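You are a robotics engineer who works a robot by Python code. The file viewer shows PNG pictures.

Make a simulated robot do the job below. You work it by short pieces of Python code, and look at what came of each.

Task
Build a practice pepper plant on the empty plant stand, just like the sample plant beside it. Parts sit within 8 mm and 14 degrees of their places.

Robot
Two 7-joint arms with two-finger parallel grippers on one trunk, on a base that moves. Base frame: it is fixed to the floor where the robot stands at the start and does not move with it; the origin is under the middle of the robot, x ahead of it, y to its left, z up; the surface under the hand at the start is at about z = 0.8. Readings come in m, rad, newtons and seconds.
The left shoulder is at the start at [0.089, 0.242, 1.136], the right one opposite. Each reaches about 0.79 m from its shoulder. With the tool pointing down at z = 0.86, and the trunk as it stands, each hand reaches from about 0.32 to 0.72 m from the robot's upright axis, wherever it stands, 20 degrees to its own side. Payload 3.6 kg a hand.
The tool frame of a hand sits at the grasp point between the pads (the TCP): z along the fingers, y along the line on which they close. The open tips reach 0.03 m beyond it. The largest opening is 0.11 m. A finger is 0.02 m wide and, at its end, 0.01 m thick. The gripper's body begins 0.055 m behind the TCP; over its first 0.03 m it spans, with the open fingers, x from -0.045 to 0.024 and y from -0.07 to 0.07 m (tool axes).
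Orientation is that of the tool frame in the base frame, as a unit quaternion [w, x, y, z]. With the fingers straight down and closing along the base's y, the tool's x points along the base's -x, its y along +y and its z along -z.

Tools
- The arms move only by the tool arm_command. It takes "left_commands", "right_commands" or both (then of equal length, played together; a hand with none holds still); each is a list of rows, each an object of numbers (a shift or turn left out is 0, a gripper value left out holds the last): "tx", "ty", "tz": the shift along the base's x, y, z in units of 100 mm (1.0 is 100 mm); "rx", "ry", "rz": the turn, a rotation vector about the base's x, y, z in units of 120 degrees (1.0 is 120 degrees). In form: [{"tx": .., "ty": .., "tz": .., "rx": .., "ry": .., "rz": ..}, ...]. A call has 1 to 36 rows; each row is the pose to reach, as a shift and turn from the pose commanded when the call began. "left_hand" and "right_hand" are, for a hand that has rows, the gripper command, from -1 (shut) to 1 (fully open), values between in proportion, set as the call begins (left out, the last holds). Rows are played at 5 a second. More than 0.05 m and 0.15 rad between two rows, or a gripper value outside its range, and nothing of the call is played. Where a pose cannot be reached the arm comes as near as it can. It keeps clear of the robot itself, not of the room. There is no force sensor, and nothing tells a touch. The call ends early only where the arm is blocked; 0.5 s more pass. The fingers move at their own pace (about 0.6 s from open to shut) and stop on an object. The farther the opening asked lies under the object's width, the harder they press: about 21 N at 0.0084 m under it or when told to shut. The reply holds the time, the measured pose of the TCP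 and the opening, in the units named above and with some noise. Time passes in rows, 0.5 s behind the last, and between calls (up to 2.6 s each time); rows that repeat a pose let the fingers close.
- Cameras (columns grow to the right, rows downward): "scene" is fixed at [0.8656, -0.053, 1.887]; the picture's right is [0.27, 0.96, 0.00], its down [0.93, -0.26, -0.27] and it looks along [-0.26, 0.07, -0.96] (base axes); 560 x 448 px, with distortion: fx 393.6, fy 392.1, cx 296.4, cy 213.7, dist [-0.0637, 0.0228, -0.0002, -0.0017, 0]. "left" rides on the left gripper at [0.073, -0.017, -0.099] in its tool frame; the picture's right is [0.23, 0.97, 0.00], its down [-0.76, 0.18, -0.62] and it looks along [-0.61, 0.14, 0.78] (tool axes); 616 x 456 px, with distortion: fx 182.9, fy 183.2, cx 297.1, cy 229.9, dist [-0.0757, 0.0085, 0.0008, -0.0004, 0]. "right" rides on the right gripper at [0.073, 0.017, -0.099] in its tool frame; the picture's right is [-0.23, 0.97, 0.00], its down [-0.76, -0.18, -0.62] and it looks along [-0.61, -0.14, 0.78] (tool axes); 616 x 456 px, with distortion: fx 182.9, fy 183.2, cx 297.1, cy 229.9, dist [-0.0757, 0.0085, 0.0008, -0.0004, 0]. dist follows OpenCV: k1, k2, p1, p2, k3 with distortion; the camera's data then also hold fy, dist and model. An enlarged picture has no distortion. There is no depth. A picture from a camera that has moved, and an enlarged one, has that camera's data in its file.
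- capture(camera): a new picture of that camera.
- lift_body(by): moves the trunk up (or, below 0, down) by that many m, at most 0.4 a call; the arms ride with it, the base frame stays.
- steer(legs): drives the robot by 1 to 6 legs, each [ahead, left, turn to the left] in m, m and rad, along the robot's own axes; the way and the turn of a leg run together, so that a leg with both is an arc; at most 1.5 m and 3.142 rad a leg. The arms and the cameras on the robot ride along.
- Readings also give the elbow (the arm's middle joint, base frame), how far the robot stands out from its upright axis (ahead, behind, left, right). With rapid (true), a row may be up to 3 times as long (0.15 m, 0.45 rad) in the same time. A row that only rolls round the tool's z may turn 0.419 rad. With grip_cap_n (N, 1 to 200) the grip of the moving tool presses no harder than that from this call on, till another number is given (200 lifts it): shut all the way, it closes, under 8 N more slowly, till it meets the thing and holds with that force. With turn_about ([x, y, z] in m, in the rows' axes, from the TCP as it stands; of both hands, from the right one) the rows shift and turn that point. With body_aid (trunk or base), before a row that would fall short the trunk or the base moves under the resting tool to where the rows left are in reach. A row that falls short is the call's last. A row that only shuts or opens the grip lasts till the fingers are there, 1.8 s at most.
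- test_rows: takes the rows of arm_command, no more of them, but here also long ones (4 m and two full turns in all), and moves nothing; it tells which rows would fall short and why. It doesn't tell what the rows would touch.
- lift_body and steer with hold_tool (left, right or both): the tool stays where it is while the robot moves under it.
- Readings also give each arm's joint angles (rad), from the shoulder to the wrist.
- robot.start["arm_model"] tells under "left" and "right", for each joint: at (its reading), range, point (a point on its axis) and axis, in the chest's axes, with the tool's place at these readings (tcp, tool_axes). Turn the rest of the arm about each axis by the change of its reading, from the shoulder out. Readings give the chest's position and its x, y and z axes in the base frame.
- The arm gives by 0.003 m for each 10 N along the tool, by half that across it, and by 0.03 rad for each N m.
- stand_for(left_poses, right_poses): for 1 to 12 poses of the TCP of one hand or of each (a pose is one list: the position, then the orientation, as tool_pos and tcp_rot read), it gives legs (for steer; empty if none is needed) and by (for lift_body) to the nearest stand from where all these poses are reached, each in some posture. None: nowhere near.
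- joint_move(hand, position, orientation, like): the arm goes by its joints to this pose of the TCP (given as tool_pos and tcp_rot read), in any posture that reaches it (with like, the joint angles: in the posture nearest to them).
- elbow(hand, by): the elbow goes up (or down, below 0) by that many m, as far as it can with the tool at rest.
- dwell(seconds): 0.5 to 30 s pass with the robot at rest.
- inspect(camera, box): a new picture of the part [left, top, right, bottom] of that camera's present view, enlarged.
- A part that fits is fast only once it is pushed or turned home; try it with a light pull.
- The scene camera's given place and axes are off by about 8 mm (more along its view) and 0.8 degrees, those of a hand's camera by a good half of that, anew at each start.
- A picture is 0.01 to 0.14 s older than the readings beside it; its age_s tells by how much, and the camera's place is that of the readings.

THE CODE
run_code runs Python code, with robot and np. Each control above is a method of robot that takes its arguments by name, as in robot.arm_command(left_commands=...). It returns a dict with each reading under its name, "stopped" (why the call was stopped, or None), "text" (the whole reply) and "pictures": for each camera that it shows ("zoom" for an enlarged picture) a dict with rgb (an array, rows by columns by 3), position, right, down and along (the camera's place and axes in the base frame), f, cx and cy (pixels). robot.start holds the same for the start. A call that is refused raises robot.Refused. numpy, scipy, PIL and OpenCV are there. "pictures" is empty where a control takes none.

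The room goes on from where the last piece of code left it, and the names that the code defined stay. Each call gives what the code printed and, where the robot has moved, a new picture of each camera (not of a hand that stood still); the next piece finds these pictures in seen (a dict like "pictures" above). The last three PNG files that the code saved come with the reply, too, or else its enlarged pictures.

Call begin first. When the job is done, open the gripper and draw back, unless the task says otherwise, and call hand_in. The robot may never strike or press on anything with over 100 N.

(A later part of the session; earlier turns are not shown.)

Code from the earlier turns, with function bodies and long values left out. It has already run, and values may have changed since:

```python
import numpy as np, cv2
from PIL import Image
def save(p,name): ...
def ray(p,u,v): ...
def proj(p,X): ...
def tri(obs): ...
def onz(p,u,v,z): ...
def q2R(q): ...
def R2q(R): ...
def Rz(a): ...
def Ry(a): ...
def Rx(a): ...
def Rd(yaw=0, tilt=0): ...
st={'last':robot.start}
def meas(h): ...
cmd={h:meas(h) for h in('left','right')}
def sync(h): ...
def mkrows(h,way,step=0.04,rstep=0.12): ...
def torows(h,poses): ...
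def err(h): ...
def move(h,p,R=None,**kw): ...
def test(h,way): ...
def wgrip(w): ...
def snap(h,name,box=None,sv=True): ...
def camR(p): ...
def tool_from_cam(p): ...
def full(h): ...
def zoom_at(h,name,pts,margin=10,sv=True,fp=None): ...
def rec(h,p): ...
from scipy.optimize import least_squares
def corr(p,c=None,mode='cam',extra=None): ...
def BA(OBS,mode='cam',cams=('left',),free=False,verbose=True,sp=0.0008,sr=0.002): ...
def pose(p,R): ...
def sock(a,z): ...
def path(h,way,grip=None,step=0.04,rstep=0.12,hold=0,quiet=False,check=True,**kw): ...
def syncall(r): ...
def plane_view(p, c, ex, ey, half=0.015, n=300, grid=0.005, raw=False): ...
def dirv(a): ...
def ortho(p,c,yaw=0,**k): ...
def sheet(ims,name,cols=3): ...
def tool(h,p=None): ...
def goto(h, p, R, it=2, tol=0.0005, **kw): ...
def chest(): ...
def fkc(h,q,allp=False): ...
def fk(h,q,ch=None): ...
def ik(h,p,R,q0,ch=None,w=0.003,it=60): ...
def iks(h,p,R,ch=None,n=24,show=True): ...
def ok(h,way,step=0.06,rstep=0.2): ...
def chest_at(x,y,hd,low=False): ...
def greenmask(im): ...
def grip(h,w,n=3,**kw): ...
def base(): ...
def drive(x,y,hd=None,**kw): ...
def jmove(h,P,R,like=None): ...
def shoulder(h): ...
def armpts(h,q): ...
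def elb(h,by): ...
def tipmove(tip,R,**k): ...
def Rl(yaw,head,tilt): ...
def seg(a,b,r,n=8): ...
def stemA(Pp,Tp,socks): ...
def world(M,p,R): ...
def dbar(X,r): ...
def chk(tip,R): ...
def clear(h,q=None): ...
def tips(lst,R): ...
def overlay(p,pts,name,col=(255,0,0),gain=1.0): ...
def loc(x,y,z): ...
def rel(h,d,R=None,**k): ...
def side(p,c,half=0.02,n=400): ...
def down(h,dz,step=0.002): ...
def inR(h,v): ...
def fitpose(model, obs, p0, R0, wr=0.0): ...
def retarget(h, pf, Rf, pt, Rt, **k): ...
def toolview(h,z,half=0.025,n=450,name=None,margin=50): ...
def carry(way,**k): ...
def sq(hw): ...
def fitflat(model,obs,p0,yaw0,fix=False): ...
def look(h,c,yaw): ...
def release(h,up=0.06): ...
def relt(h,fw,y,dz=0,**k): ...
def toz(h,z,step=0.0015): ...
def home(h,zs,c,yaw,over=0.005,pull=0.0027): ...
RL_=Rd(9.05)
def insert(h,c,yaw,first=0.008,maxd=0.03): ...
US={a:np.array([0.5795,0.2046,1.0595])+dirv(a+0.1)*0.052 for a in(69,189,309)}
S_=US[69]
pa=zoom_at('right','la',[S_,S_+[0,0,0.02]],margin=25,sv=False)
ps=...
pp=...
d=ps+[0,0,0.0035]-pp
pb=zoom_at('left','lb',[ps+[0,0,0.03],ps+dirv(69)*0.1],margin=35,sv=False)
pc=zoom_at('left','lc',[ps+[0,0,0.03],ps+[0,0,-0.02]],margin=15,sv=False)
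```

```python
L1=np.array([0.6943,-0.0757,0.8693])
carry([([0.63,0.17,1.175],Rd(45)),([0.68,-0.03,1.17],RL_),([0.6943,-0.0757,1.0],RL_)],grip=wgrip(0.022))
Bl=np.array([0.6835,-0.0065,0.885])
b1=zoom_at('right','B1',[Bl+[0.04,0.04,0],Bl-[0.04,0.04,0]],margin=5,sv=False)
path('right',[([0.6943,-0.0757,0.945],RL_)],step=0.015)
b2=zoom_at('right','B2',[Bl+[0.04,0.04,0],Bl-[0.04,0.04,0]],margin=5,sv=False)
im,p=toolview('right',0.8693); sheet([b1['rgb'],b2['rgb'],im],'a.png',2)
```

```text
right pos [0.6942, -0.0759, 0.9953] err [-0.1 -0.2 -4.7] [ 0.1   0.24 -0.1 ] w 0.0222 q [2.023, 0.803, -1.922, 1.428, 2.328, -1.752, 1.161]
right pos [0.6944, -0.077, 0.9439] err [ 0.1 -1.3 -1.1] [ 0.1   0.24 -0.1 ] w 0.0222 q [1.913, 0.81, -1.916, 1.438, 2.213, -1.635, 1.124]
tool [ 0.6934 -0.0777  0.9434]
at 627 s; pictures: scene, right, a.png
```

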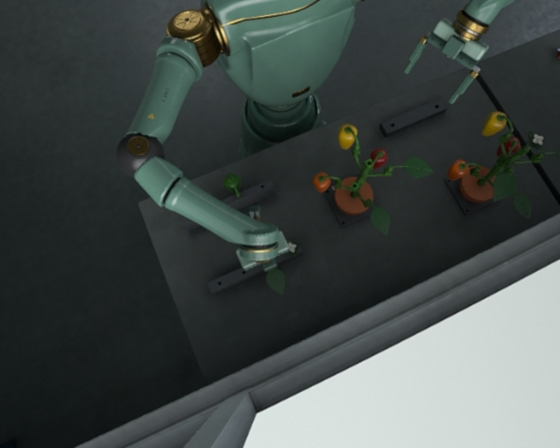

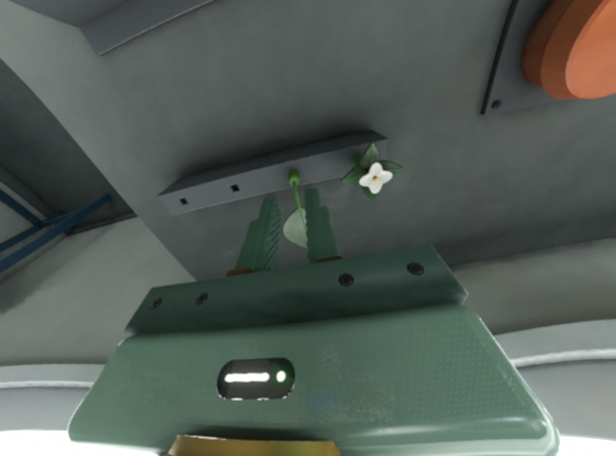

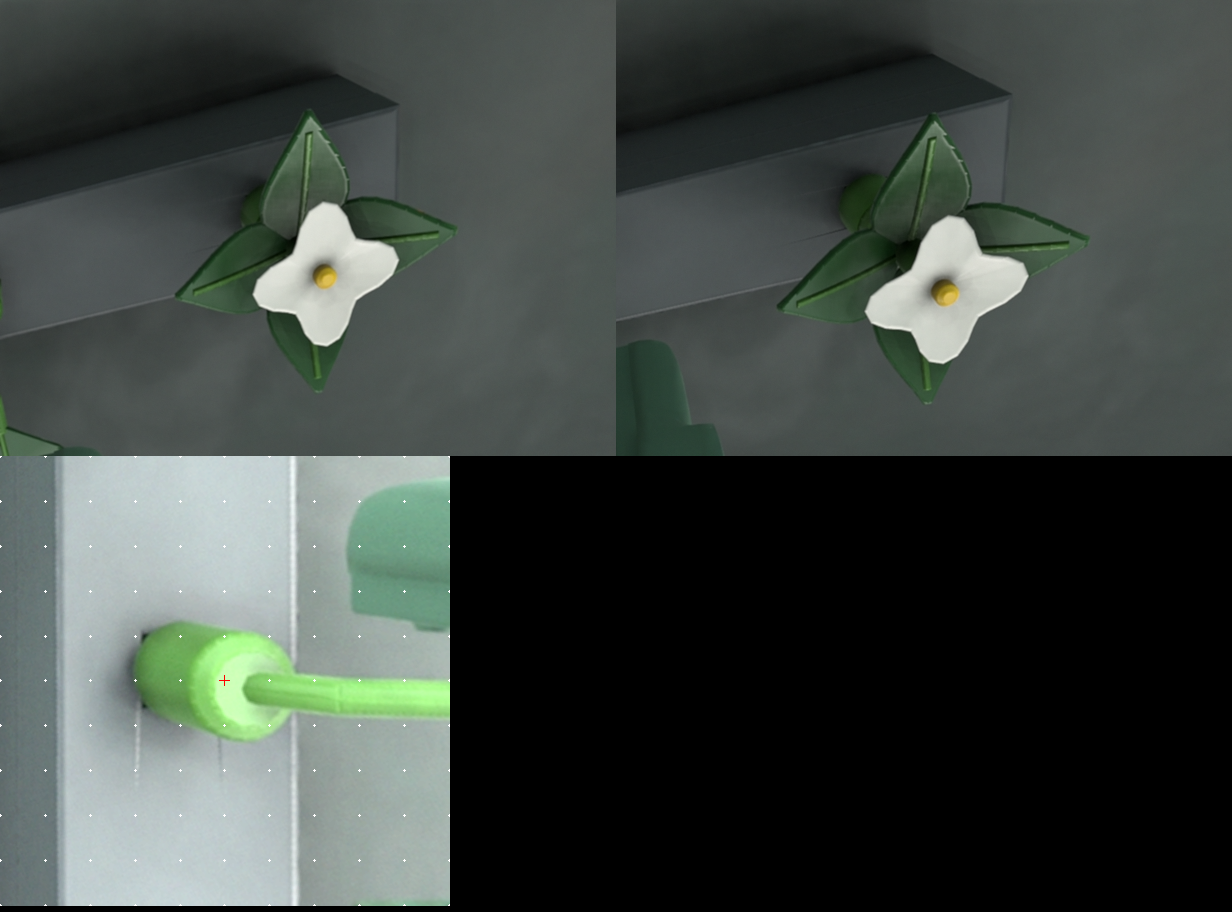

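```python
relt('right',0.0018,-0.0003,dz=0.916-0.945,step=0.008)
b3=zoom_at('right','B3',[Bl+[0.04,0.04,0],Bl-[0.04,0.04,0]],margin=5,sv=False)
im,p=toolview('right',0.8693); sheet([b3['rgb'],im],'a.png',2)
```

```text
right pos [0.6954, -0.0777, 0.9131] err [-0.7 -2.  -2.9] [ 0.1   0.24 -0.1 ] w 0.0222 q [1.847, 0.799, -1.911, 1.412, 2.155, -1.573, 1.091]
tool [ 0.6959 -0.0769  0.9138]
at 628 s; pictures: scene, right, a.png
```

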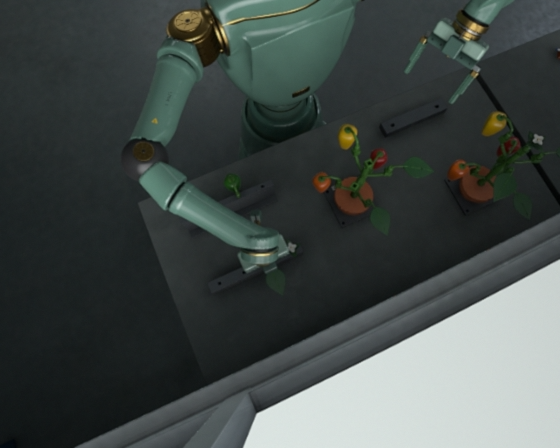

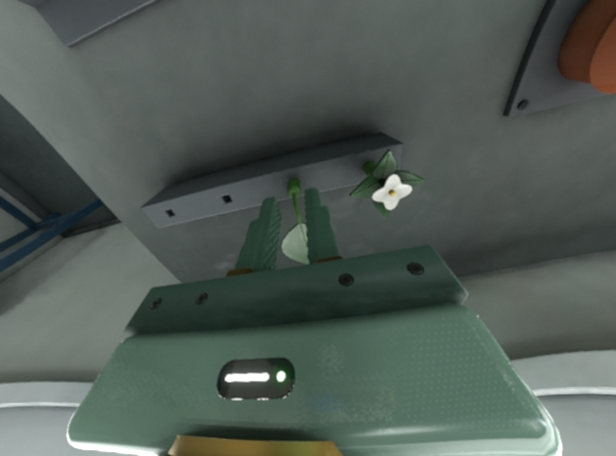

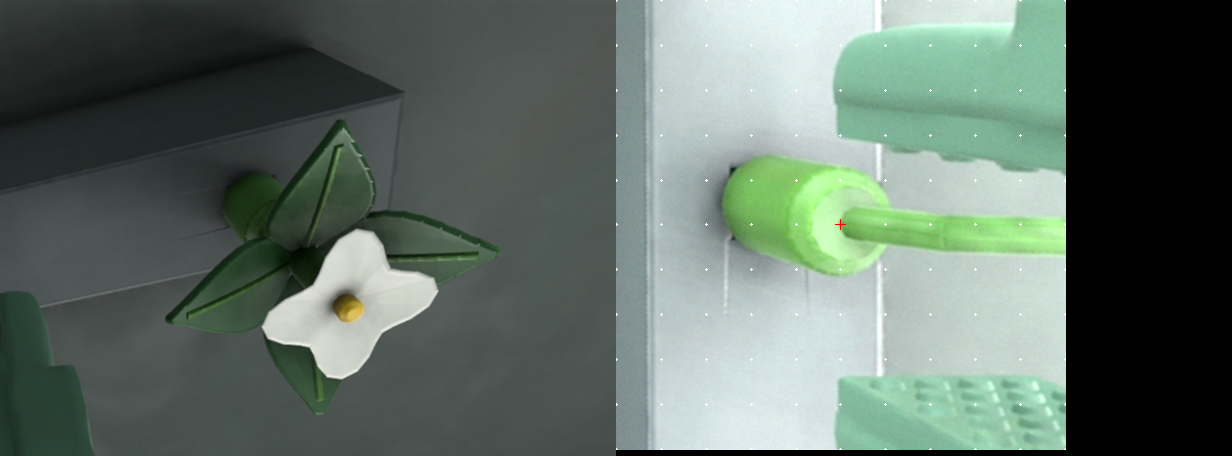

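```python
A=[(309,110),(457,230),(319,391),(176,296),(327,202),(398,260),(323,345),(254,295),(325,277)]
B=[(341,121),(499,251),(320,414),(166,321),(360,230),(437,292),(342,377),(263,329),(348,308)]
def tri2(obs,p0):
    s=least_squares(lambda x: np.concatenate([proj(corr(q),x)-[u,v] for q,u,v in obs]),np.array(p0,float),x_scale=0.001); return s.x,s.fun
for a,b in zip(A,B):
    x,r=tri2([(b1,*a),(b3,*b)],Bl); print(x.round(4),r.round(1))
relt('right',0.0,0.0006,dz=0.8855-0.916,step=0.006)
b4=zoom_at('right','B4',[Bl+[0.04,0.04,0],Bl-[0.04,0.04,0]],margin=5,sv=False)
im,p=toolview('right',0.8693); sheet([b4['rgb'],im],'a.png',2)
```

```text
[ 0.657  -0.0116  0.8935] [-0.2  0.4  0.2 -0.3]
[0.6799 0.0197 0.8936] [ 0.1 -0.1 -0.1  0.1]
[ 0.7103 -0.0035  0.8951] [-0.2  0.1  0.1 -0.1]
[ 0.688  -0.0349  0.8949] [-0.8  0.4  0.7 -0.4]
[ 0.6709 -0.0088  0.9019] [-0.3  0.4  0.3 -0.3]
[0.682  0.0059 0.9025] [-0.1  0.1  0.1 -0.1]
[ 0.6968 -0.0062  0.9035] [ 1.7 -1.4 -1.4  1.2]
[ 0.6863 -0.021   0.903 ] [-0.4  0.3  0.3 -0.3]
[ 0.6844 -0.0072  0.9015] [ 0.2 -0.2 -0.1  0.1]
right pos [0.6968, -0.0747, 0.8847] err [ 0.8  0.4 -0.8] [ 0.1   0.24 -0.1 ] w 0.0222 q [1.78, 0.78, -1.908, 1.382, 2.103, -1.511, 1.065]
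tool [ 0.6969 -0.0744  0.8846]
at 630 s; pictures: scene, right, a.png
```

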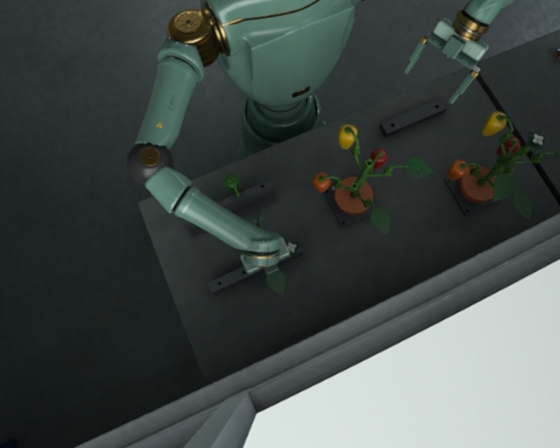

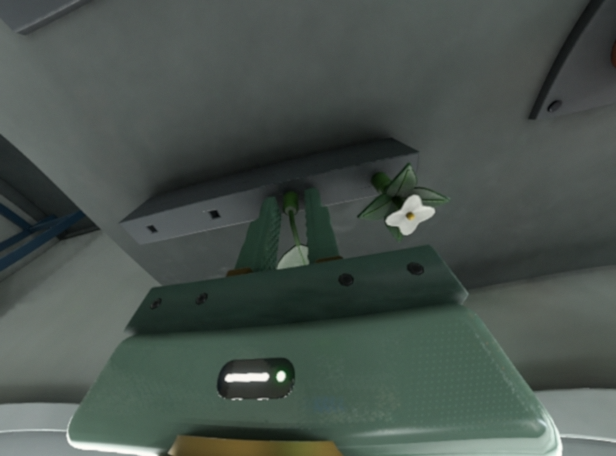

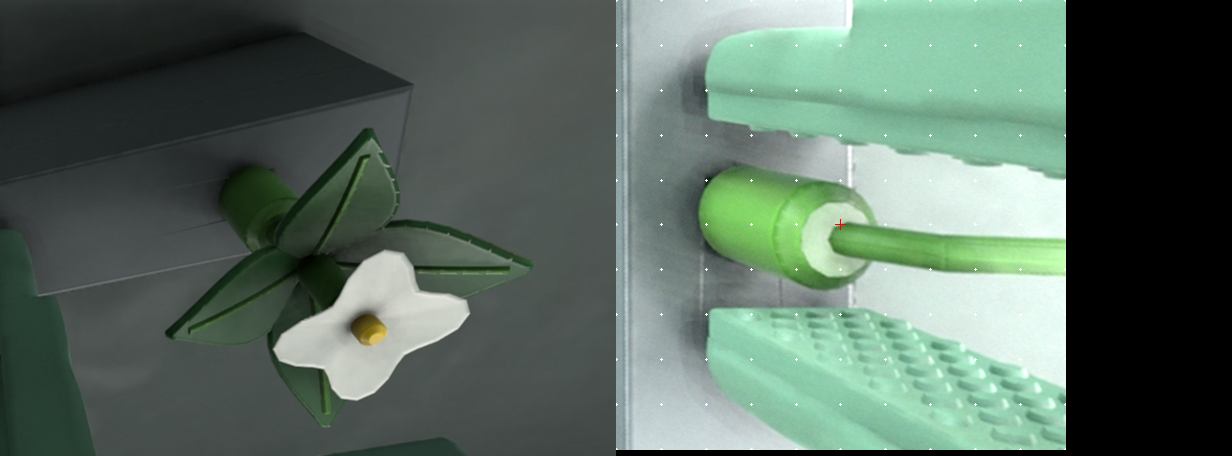

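```python
relt('right',-0.0007,-0.0008,quiet=True)
grip('right',0.016,n=2); grip('right',None,n=4)
im0,p=toolview('right',0.8693)
rel('right',[0,0,0.025],step=0.004); rel('right',[0,0,0.06],step=0.015)
im,p=toolview('right',0.8693+0.085); sheet([im0,im],'a.png',2)
```

```text
width 0.016
width 0.0112
tool [ 0.6959 -0.0775  0.8862]
right pos [0.6964, -0.0783, 0.9094] err [ 0.9 -2.3 -1.1] [ 0.1   0.24 -0.1 ] w 0.0112 q [1.831, 0.799, -1.901, 1.407, 2.145, -1.571, 1.089]
right pos [0.6953, -0.0783, 0.9706] err [-0.2 -2.3  0.1] [ 0.1   0.24 -0.22] w 0.0112 q [1.983, 0.81, -1.927, 1.433, 2.279, -1.696, 1.138]
tool [ 0.6964 -0.0776  0.9719]
at 635 s; pictures: scene, right, a.png
```

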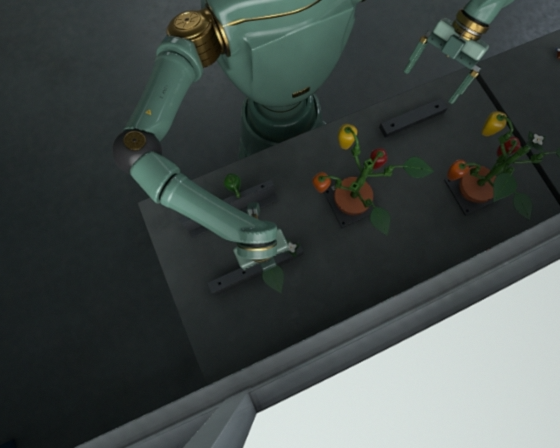

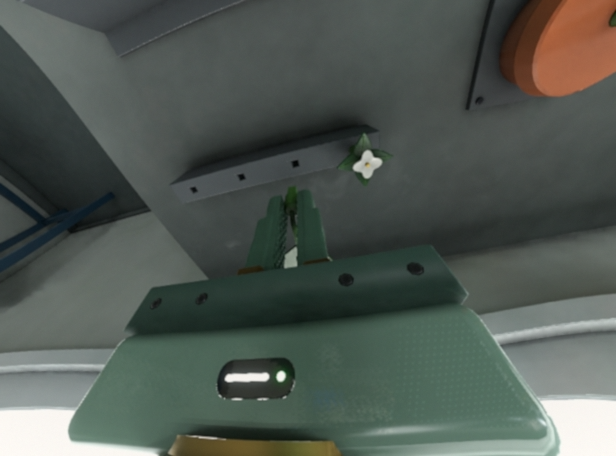

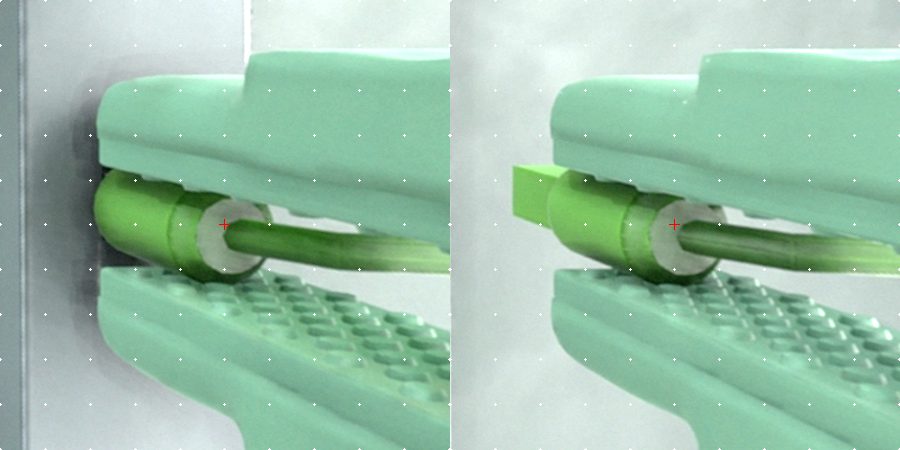

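```python
print(cmd['left'][0], st['last']['left_joint angles'])
S_=US[309]
for P,R in [([0.42,0.30,1.17],Rd(-35,32)),([0.41,0.29,1.16],Rd(-30,32)),([0.42,0.31,1.17],Rd(-30,25)),([0.42,0.30,1.17],Rd(-25,20))]:
    cam=np.array(P)+R@np.array([0.073,-0.017,-0.099]); v=cam-S_
    print(P,'cam',cam.round(3),'az %.0f'%np.degrees(np.arctan2(v[1],v[0])),ok('left',[(P,R)]))
```

```text
[0.45 0.39 1.17] [2.215, 1.121, -1.492, 2.117, 2.534, -1.576, 0.386]
[0.42, 0.3, 1.17] cam [0.317 0.352 1.215] az 148 True
[0.41, 0.29, 1.16] cam [0.302 0.332 1.205] az 152 True
[0.42, 0.31, 1.17] cam [0.318 0.349 1.229] az 148 True
[0.42, 0.3, 1.17] cam [0.32  0.328 1.238] az 151 True
at 635 s; pictures: scene
```

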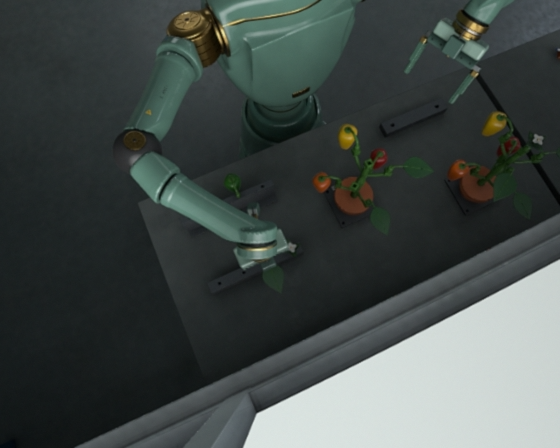

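```python
path('left',[([0.41,0.28,1.175],Rd(-25,30))],step=0.03)
R309=Rd(-50.95)
carry([([0.69,-0.06,1.10],RL_),([0.68,-0.02,1.16],Rd(0)),([0.63,0.10,1.17],Rd(-45)),(S_+[0,0,0.105],R309)])
path('right',[(S_+[0,0,0.065],R309)],step=0.01)
pa=zoom_at('right','la',[S_,S_+[0,0,0.02]],margin=25,sv=False)
pb=zoom_at('left','lb',[S_-[0,0,0.015],S_+[0,0,0.03]],margin=15,sv=False)
Image.fromarray(pa['rgb']).save('a.png');Image.fromarray(pb['rgb']).save('b.png')
for q in (pa,pb):
    print({n:proj(corr(q),S_+Rz(309)@np.array(v)).round(0).tolist() for n,v in sq(0.0076).items()})
    print({n:proj(corr(q),S_+[0,0,0.018]+Rz(309)@np.array(v)).round(0).tolist() for n,v in sq(0.0035).items()})
```

```text
left pos [0.4109, 0.2801, 1.1739] err [ 0.9  0.1 -1.1] [-0.04  0.34 -0.02] w 0.1095 q [2.548, 0.759, -1.627, 2.344, 2.321, -1.456, 1.422]
right pos [0.6143, 0.1652, 1.164] err [ 2.   1.  -0.5] [ 0.1   0.21 -0.13] w 0.0111 q [2.388, 0.19, -1.969, 1.222, 2.869, -1.92, 2.611]
right pos [0.6143, 0.1636, 1.1257] err [ 2.  -0.6  1.2] [0.15 0.05 0.02] w 0.0111 q [2.334, 0.222, -1.976, 1.312, 2.761, -1.812, 2.602]
{'c': [286.0, 184.0], 'im': [212.0, 141.0], 'ip': [331.0, 114.0], 'om': [244.0, 249.0], 'op': [357.0, 225.0]}
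{'c': [282.0, 248.0], 'im': [246.0, 227.0], 'ip': [304.0, 215.0], 'om': [261.0, 280.0], 'op': [318.0, 268.0]}
{'c': [320.0, 181.0], 'im': [308.0, 158.0], 'ip': [367.0, 183.0], 'om': [275.0, 179.0], 'op': [332.0, 203.0]}
{'c': [307.0, 253.0], 'im': [301.0, 244.0], 'ip': [328.0, 255.0], 'om': [285.0, 252.0], 'op': [312.0, 263.0]}
at 642 s; pictures: scene, right, left, a.png, b.png
```

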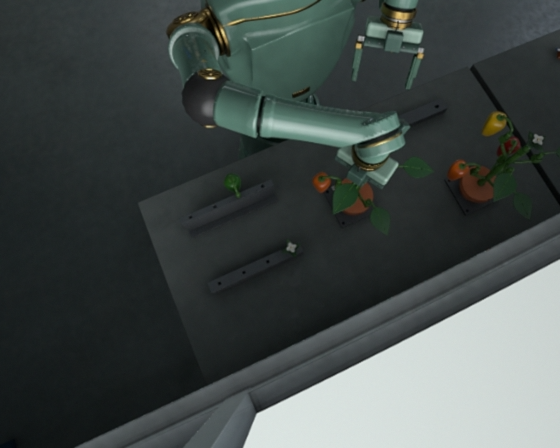

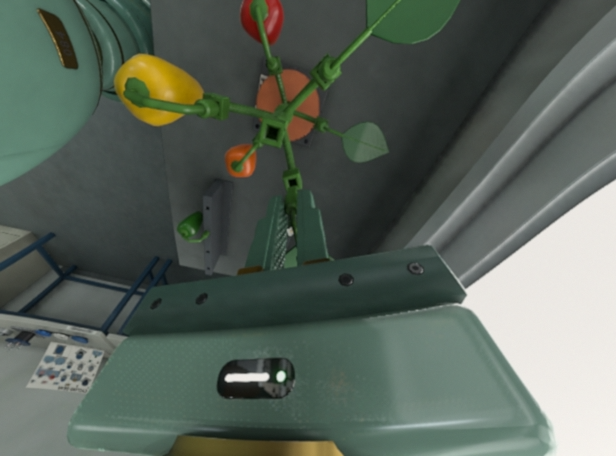

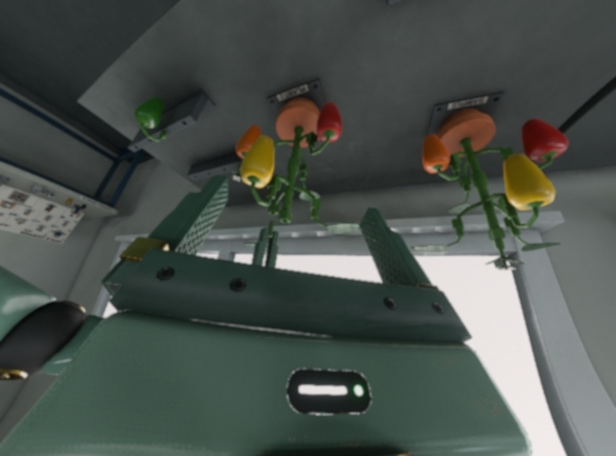

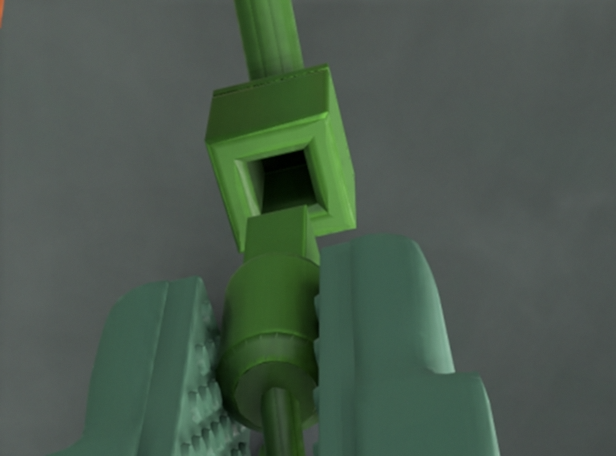

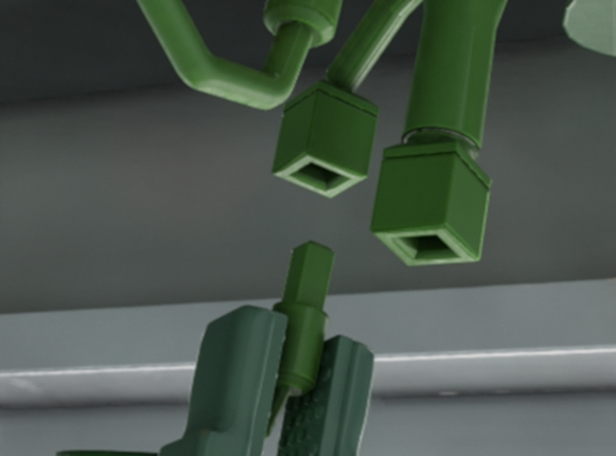

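```python
ps,_=fitflat(sq(0.0076),[(pa,'im',206,142),(pa,'ip',328,113),(pa,'op',356,227),(pa,'om',239,253),(pb,'im',306,153),(pb,'ip',368,176),(pb,'om',272,174),(pb,'op',330,198)],S_,309,fix=True)
pp,_=fitflat(sq(0.0035),[(pa,'im',247,218),(pa,'ip',306,206),(pb,'im',309,240),(pb,'ip',335,251),(pb,'om',293,250)],S_+[0,0,0.017],309,fix=True)
d=ps+[0,0,0.0035]-pp; print(d)
rel('right',d,step=0.004)
sheet(look('right',ps,309),'a.png',2)
```

```text
p [0.6121 0.1635 1.0583] yaw 309.0 res [ 3.2 -0.1 -1.1  2.1 -2.9 -1.6  2.  -3.4 -0.4  0.2 -3.9  2.4  0.2  0.
 -0.4  0. ]
p [0.6121 0.1653 1.077 ] yaw 309.0 res [ 1.5 -1.3  1.3 -2.1 -3.3  1.1 -1.9  1.  -3.  -0.4]
[ 1.95008035e-05 -1.84458090e-03 -1.51092166e-02]
right pos [0.6136, 0.1607, 1.11] err [ 1.3 -1.7  0.6] [0.15 0.05 0.02] w 0.0111 q [2.311, 0.236, -1.979, 1.347, 2.717, -1.772, 2.599]
at 643 s; pictures: scene, right, a.png
```

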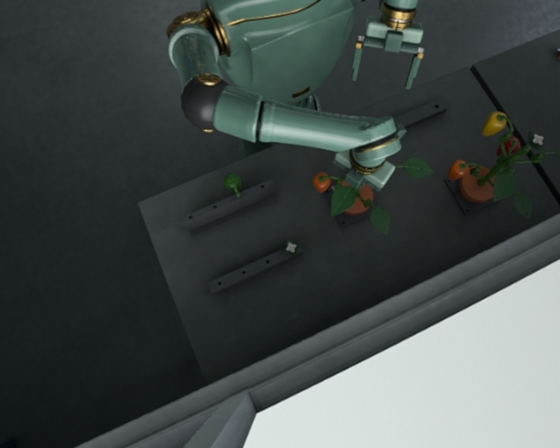

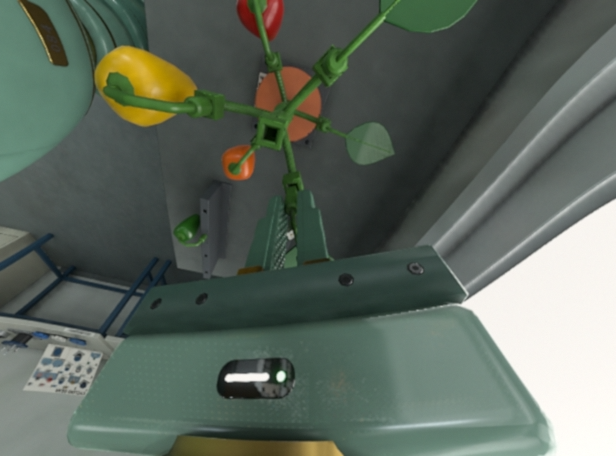

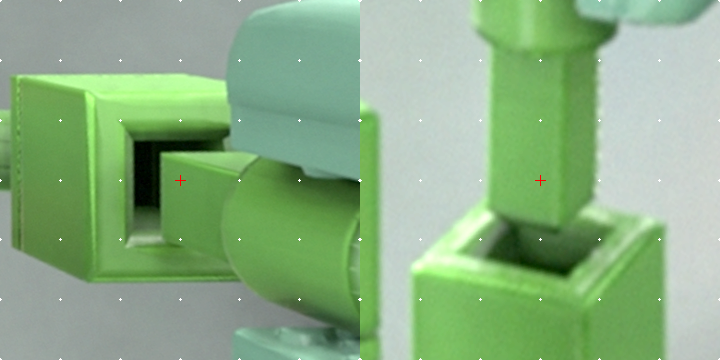

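```python
rel('right',dirv(39)*0.0004,quiet=True)
insert('right',ps,309)
```

```text
cmd z 1.1014 tool [0.6129 0.1627 1.1   ] tool-cmd [ 0.2  0.  -1.4] meas-cmd [-0.1 -2.  -0.2] rot [0.28 0.24 0.  ] w 0.0111
cmd z 1.0984 tool [0.6138 0.1626 1.0968] tool-cmd [ 1.2 -0.1 -1.6] meas-cmd [ 0.1 -0.4  0.5] rot [0.32 0.26 0.06] w 0.0111
cmd z 1.0954 tool [0.6124 0.1622 1.0948] tool-cmd [-0.2 -0.5 -0.6] meas-cmd [ 0.7 -1.4 -2. ] rot [0.2  0.37 0.03] w 0.0111
cmd z 1.0924 tool [0.6134 0.1617 1.0927] tool-cmd [ 0.8 -1.   0.3] meas-cmd [0.6 0.1 0. ] rot [0.2  0.37 0.06] w 0.0111
cmd z 1.0894 tool [0.614  0.1621 1.0925] tool-cmd [ 1.4 -0.6  3.1] meas-cmd [ 0.4 -0.1  2.9] rot [0.25 0.21 0.07] w 0.0111
travel after first step 7.5 mm
cmd z 1.0928 tool [0.6135 0.1618 1.0926] tool-cmd [ 0.9 -0.8 -0.1] meas-cmd [ 0.4 -1.2 -0.1] rot [0.28 0.25 0.07] w 0.0111
at 648 s; pictures: scene, right, a.png
```

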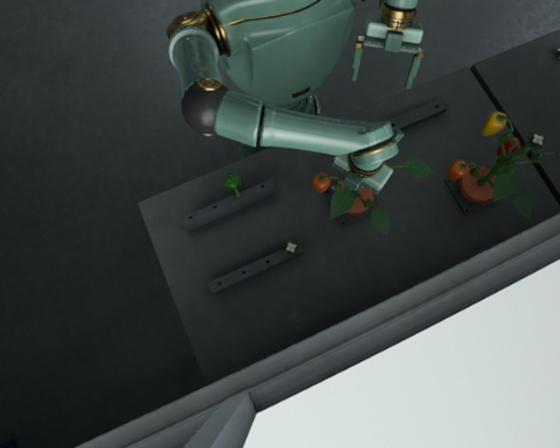

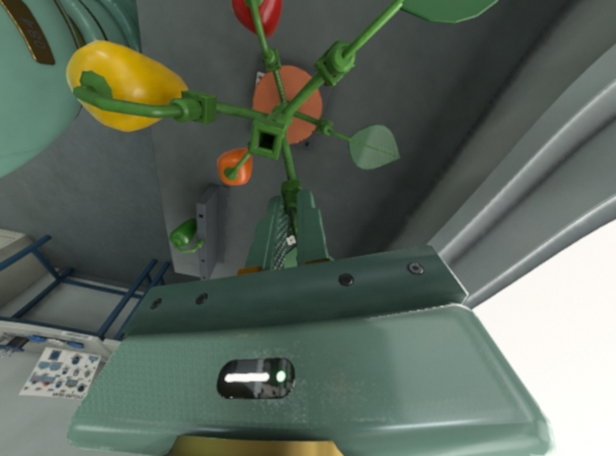

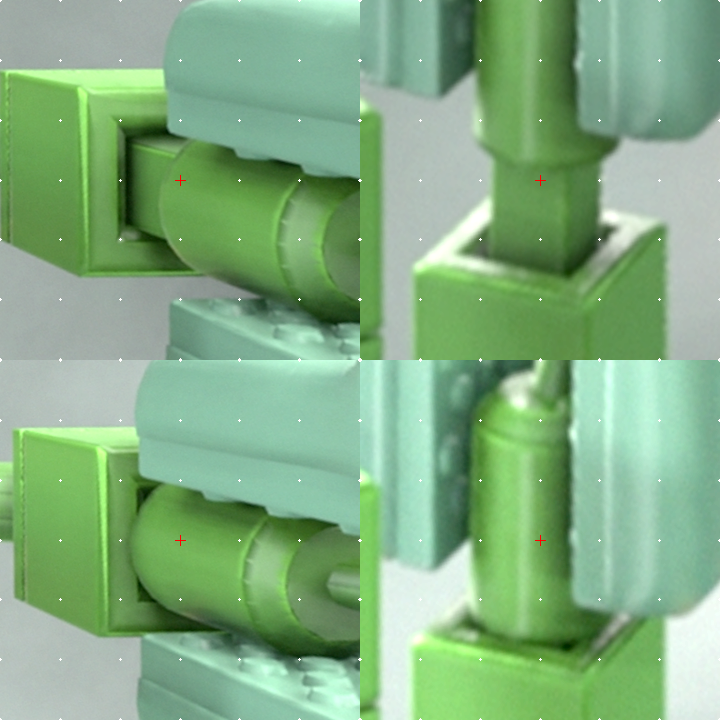

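```python
down('right',0.0055,step=0.002); toz('right',1.0928)
grip('right',0.017,n=2); grip('right',0.028,n=2)
rel('right',[0,0,0.08],step=0.01,quiet=True)
pb=zoom_at('left','lb',[ps+[0,0,0.03],ps+dirv(309)*0.1],margin=35,sv=False)
pc=zoom_at('left','lc',[ps+[0,0,0.03],ps+[0,0,-0.02]],margin=15,sv=False)
sheet([pb['rgb'][::-1,::-1],pc['rgb'][::-1,::-1]],'a.png',2)
TS=np.array([0.5795,0.2046,1.092])
t1=zoom_at('right','T1',[TS],margin=30,sv=False); t2=zoom_at('left','T2',[TS],margin=20,sv=False)
sheet([t1['rgb'],t2['rgb']],'b.png',2)
for q in (t1,t2):
    print({n:proj(corr(q),TS+Rz(9)@np.array(v)).round(0).tolist() for n,v in sq(0.0076).items()})
```

```text
cmd z 1.0873 tool [0.6133 0.1627 1.0928] tool-cmd [0.6 0.  5.5] meas-cmd [ 0.5 -1.2  5.1] rot [ 0.21 -0.03 -0.16] w 0.0111
cmd z 1.0928 tool [0.613  0.1622 1.0928] tool-cmd [ 0.4 -0.4 -0. ] meas-cmd [ 0.6 -0.8 -0.3] rot [0.08 0.22 0.  ] w 0.0111
width 0.0173
width 0.028
{'c': [285.0, 225.0], 'im': [212.0, 272.0], 'ip': [237.0, 131.0], 'om': [330.0, 312.0], 'op': [362.0, 175.0]}
{'c': [318.0, 208.0], 'im': [253.0, 190.0], 'ip': [341.0, 184.0], 'om': [296.0, 231.0], 'op': [382.0, 226.0]}
at 654 s; pictures: scene, right, a.png, b.png
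```

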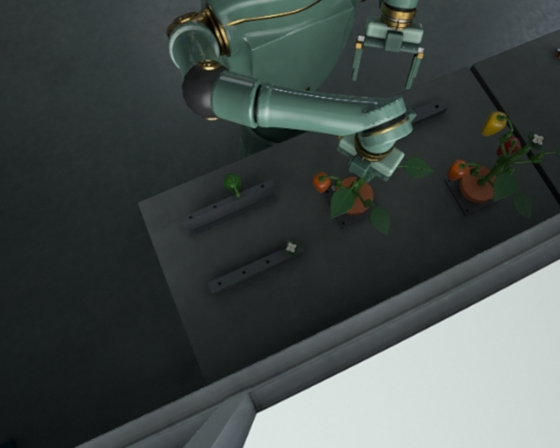

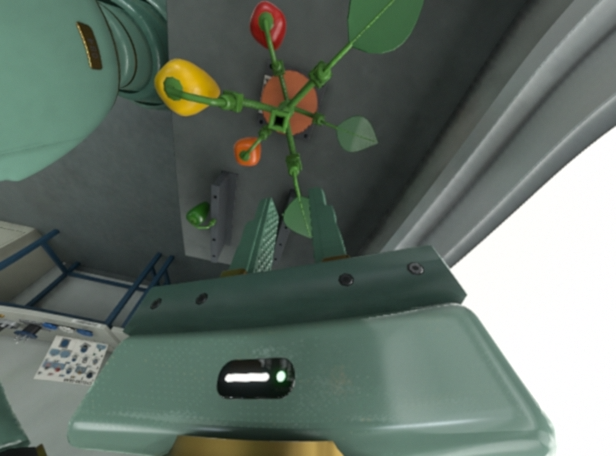

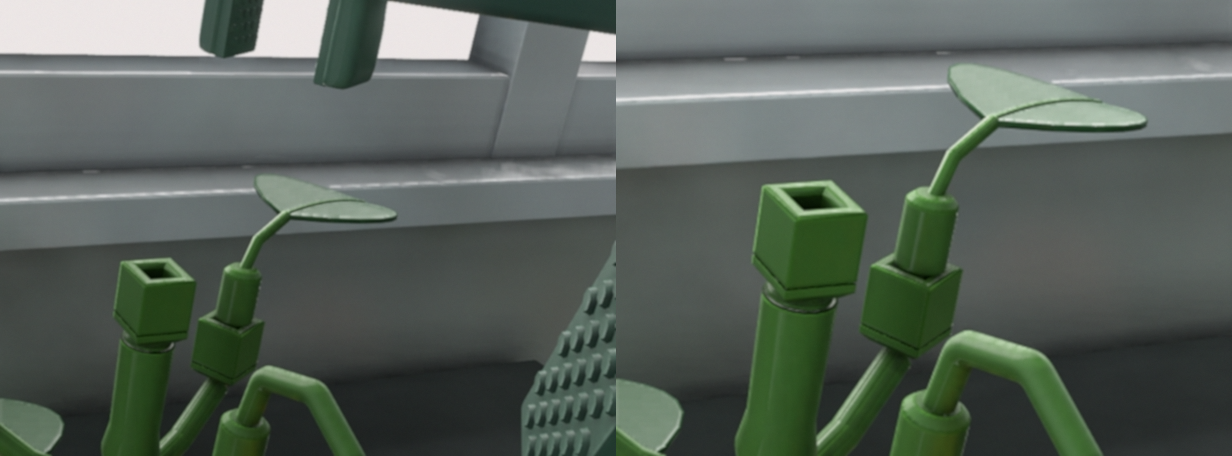

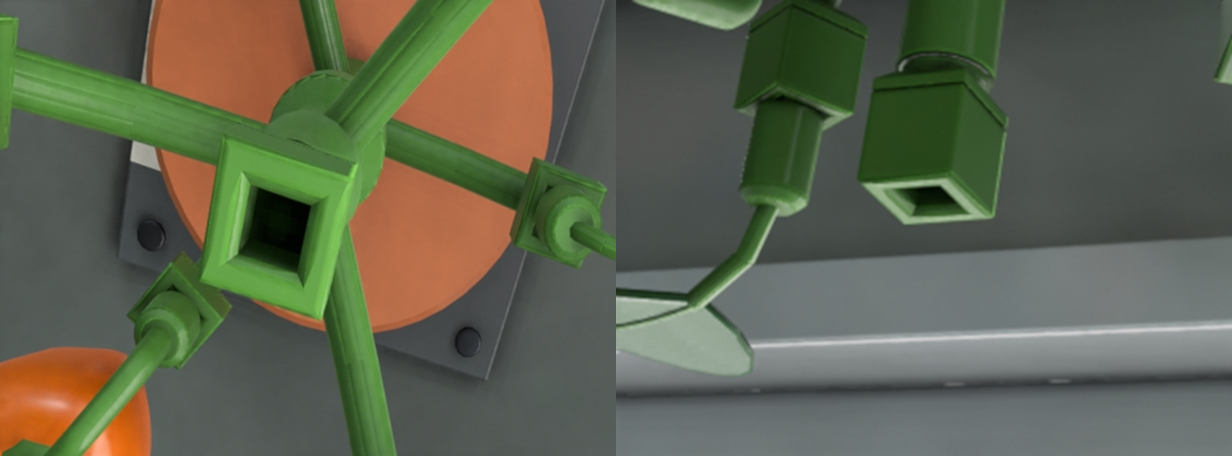

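```python
ts,_=fitflat(sq(0.0076),[(t1,'im',200,280),(t1,'ip',224,137),(t1,'om',322,319),(t1,'op',353,178),(t2,'im',859-616,180),(t2,'ip',951-616,175),(t2,'om',904-616,224),(t2,'op',996-616,218)],TS,9)
BC=np.array([0.6838,-0.0076,0.8535]); RB=Rd(54.05)
carry([([0.65,0.06,1.17],Rd(-20)),([0.68,-0.02,1.12],Rd(20)),([0.6838,-0.0076,1.02],RB)],grip=wgrip(0.05))
path('right',[([0.6838,-0.0076,0.955],RB)],step=0.015)
b5=zoom_at('right','B5',[Bl+[0.04,0.04,0],Bl-[0.04,0.04,0]],margin=5,sv=False)
b6=zoom_at('left','B6',[Bl+[0.0,0.0,0.04],Bl-[0.0,0.0,0.04]],margin=15,sv=False)
im,p=toolview('right',0.9025,half=0.04); sheet([b5['rgb'],b6['rgb'][::-1,::-1],im],'a.png',2)
```

```text
p [0.5786 0.2034 1.091 ] yaw 9.7 res [ 3.1 -2.1  2.5  0.1 -1.1 -3.3 -2.1  1.6  1.4  2.  -2.8 -0.1  1.4 -0.4
 -5.3 -0.4]
right pos [0.6841, -0.0088, 1.0191] err [ 0.3 -1.2 -0.9] [-0.26 -0.   -0.05] w 0.0505 q [1.689, 0.675, -1.33, 1.431, 2.286, -2.218, 0.787]
right pos [0.6838, -0.0079, 0.9532] err [ 0.  -0.3 -1.8] [-0.2  -0.1  -0.15] w 0.0505 q [1.539, 0.675, -1.306, 1.443, 2.101, -2.086, 0.702]
tool [ 0.6836 -0.008   0.9533]
at 659 s; pictures: scene, right, a.png
```

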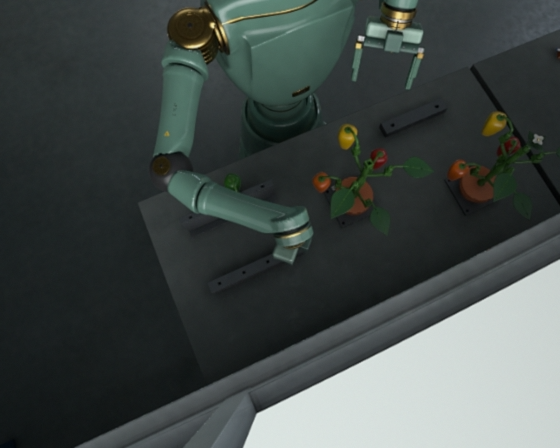

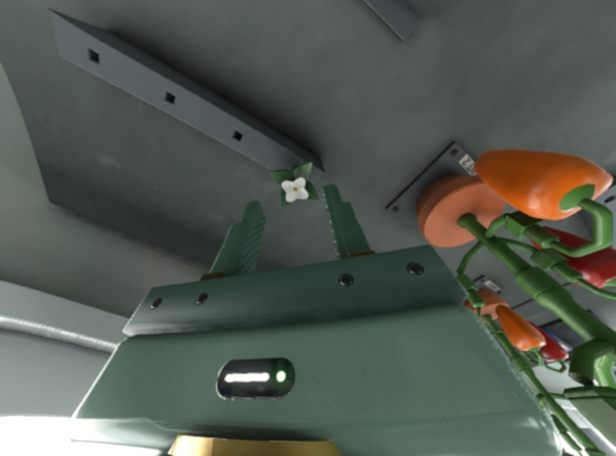

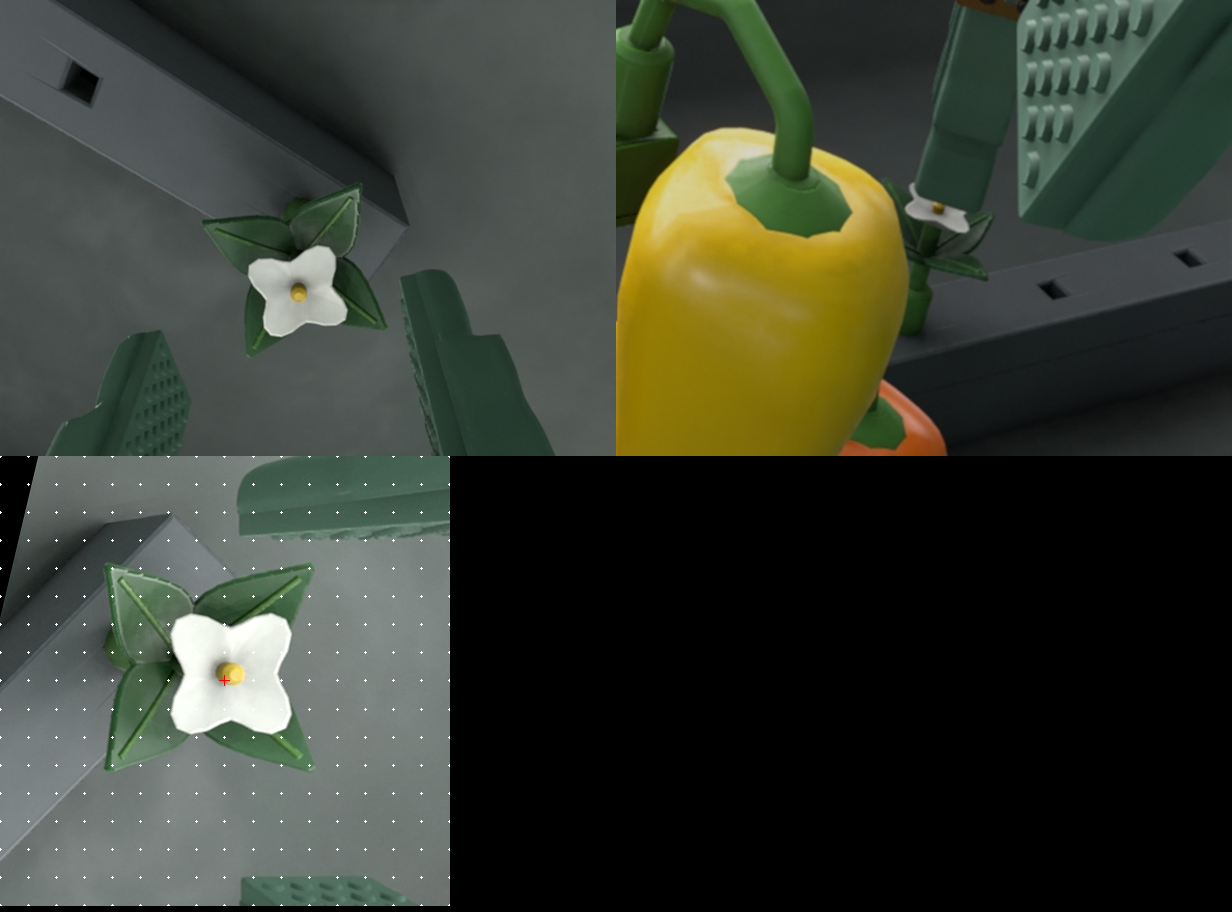

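```python
grip('right',0.032,n=2)
relt('right',0.0007,0.0016,dz=0.9255-0.955,step=0.005)
im0,p=toolview('right',0.9025,half=0.025)
b6=zoom_at('left','B6',[Bl+[0.0,0.0,0.04],Bl-[0.0,0.0,0.04]],margin=5,sv=False)
sheet([im0,b6['rgb'][::-1,::-1]],'a.png',2)
```

```text
width 0.0321
right pos [0.6839, -0.0053, 0.9252] err [ 1.   0.8 -0.3] [-0.41  0.05 -0.2 ] w 0.0321 q [1.477, 0.668, -1.3, 1.436, 2.023, -2.025, 0.663]
tool [ 0.683  -0.0068  0.9241]
at 662 s; pictures: scene, right, a.png
```

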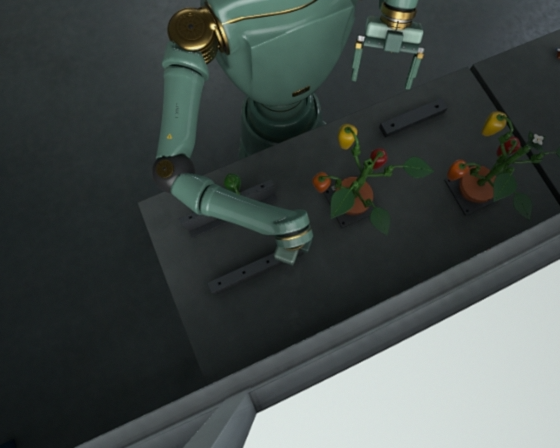

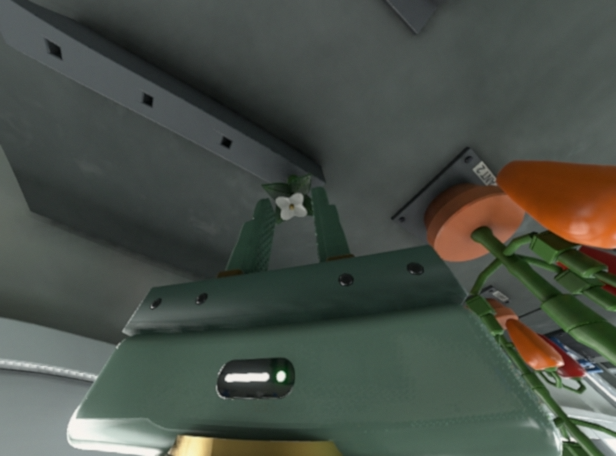

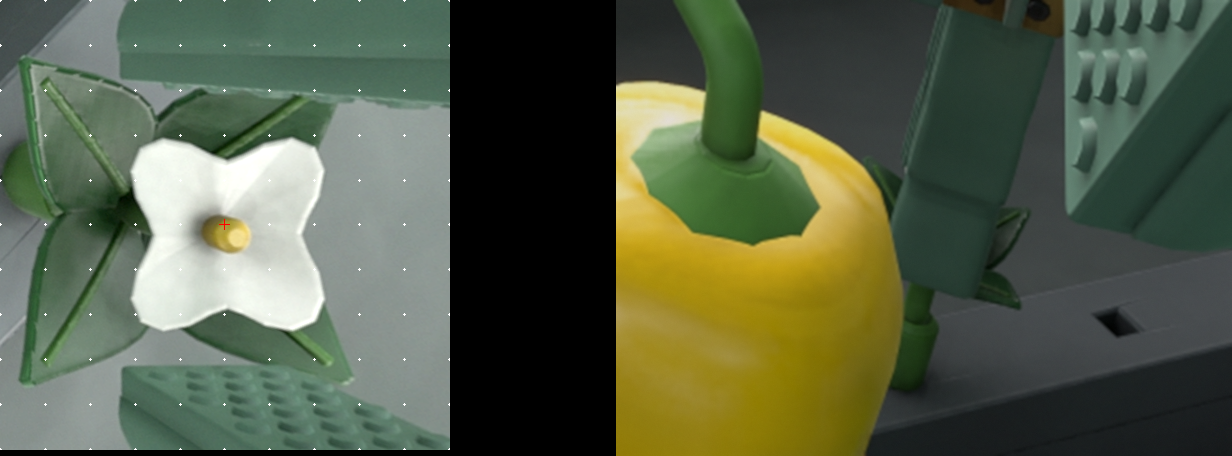

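```python
relt('right',0,-0.0004,quiet=True)
grip('right',0.026,n=2)
grip('right',0.012,n=8,grip_cap_n=4)
im0,p=toolview('right',0.9025,half=0.025)
sheet([im0,p['rgb']],'a.png',2)
```

```text
width 0.0261
width 0.0212
tool [ 0.6831 -0.007   0.9244]
at 665 s; pictures: scene, right, a.png
```

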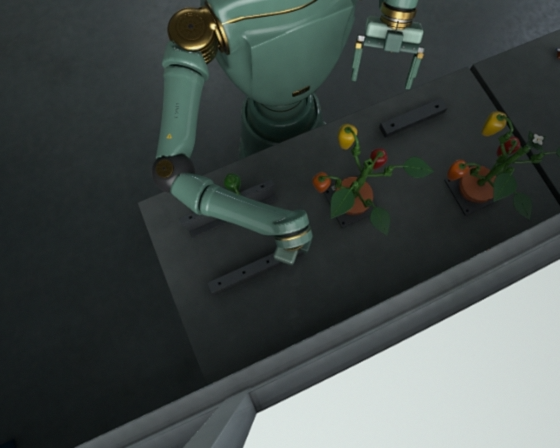

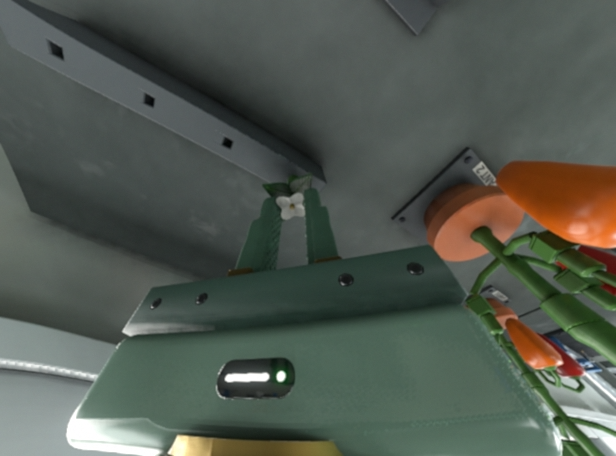

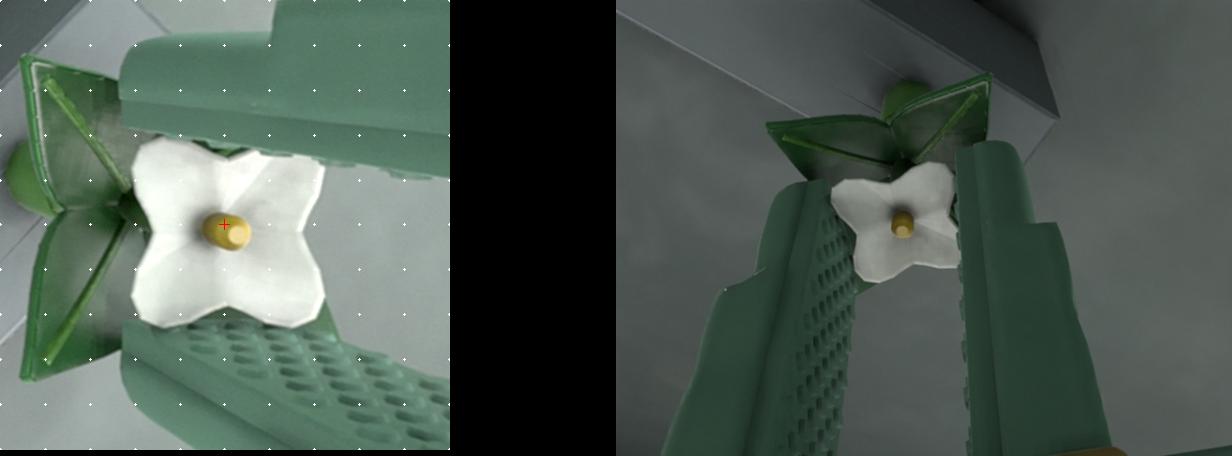

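```python
grip('right',None,n=4,grip_cap_n=10)
rel('right',[0,0,0.008],step=0.002)
im0,p=toolview('right',0.9025+0.008,half=0.03)
rel('right',[0,0,0.022],step=0.003)
im1,p=toolview('right',0.9025+0.03,half=0.03)
b6=zoom_at('left','B6',[Bl+[0.0,0.0,0.06],Bl-[0.0,0.0,0.04]],margin=5,sv=False)
sheet([im0,im1,p['rgb'],b6['rgb'][::-1,::-1]],'a.png',2)
```

```text
width 0.0203
right pos [0.684, -0.0069, 0.9323] err [ 0.8 -0.6 -1.2] [-0.26  0.25 -0.05] w 0.0203 q [1.494, 0.668, -1.302, 1.435, 2.047, -2.042, 0.672]
tool [ 0.6842 -0.0074  0.9323]
right pos [0.6832, -0.0065, 0.9546] err [-0.  -0.2 -0.9] [-0.26  0.25 -0.2 ] w 0.0203 q [1.545, 0.674, -1.311, 1.442, 2.108, -2.086, 0.703]
tool [ 0.6828 -0.0073  0.9553]
at 669 s; pictures: scene, right, a.png
```

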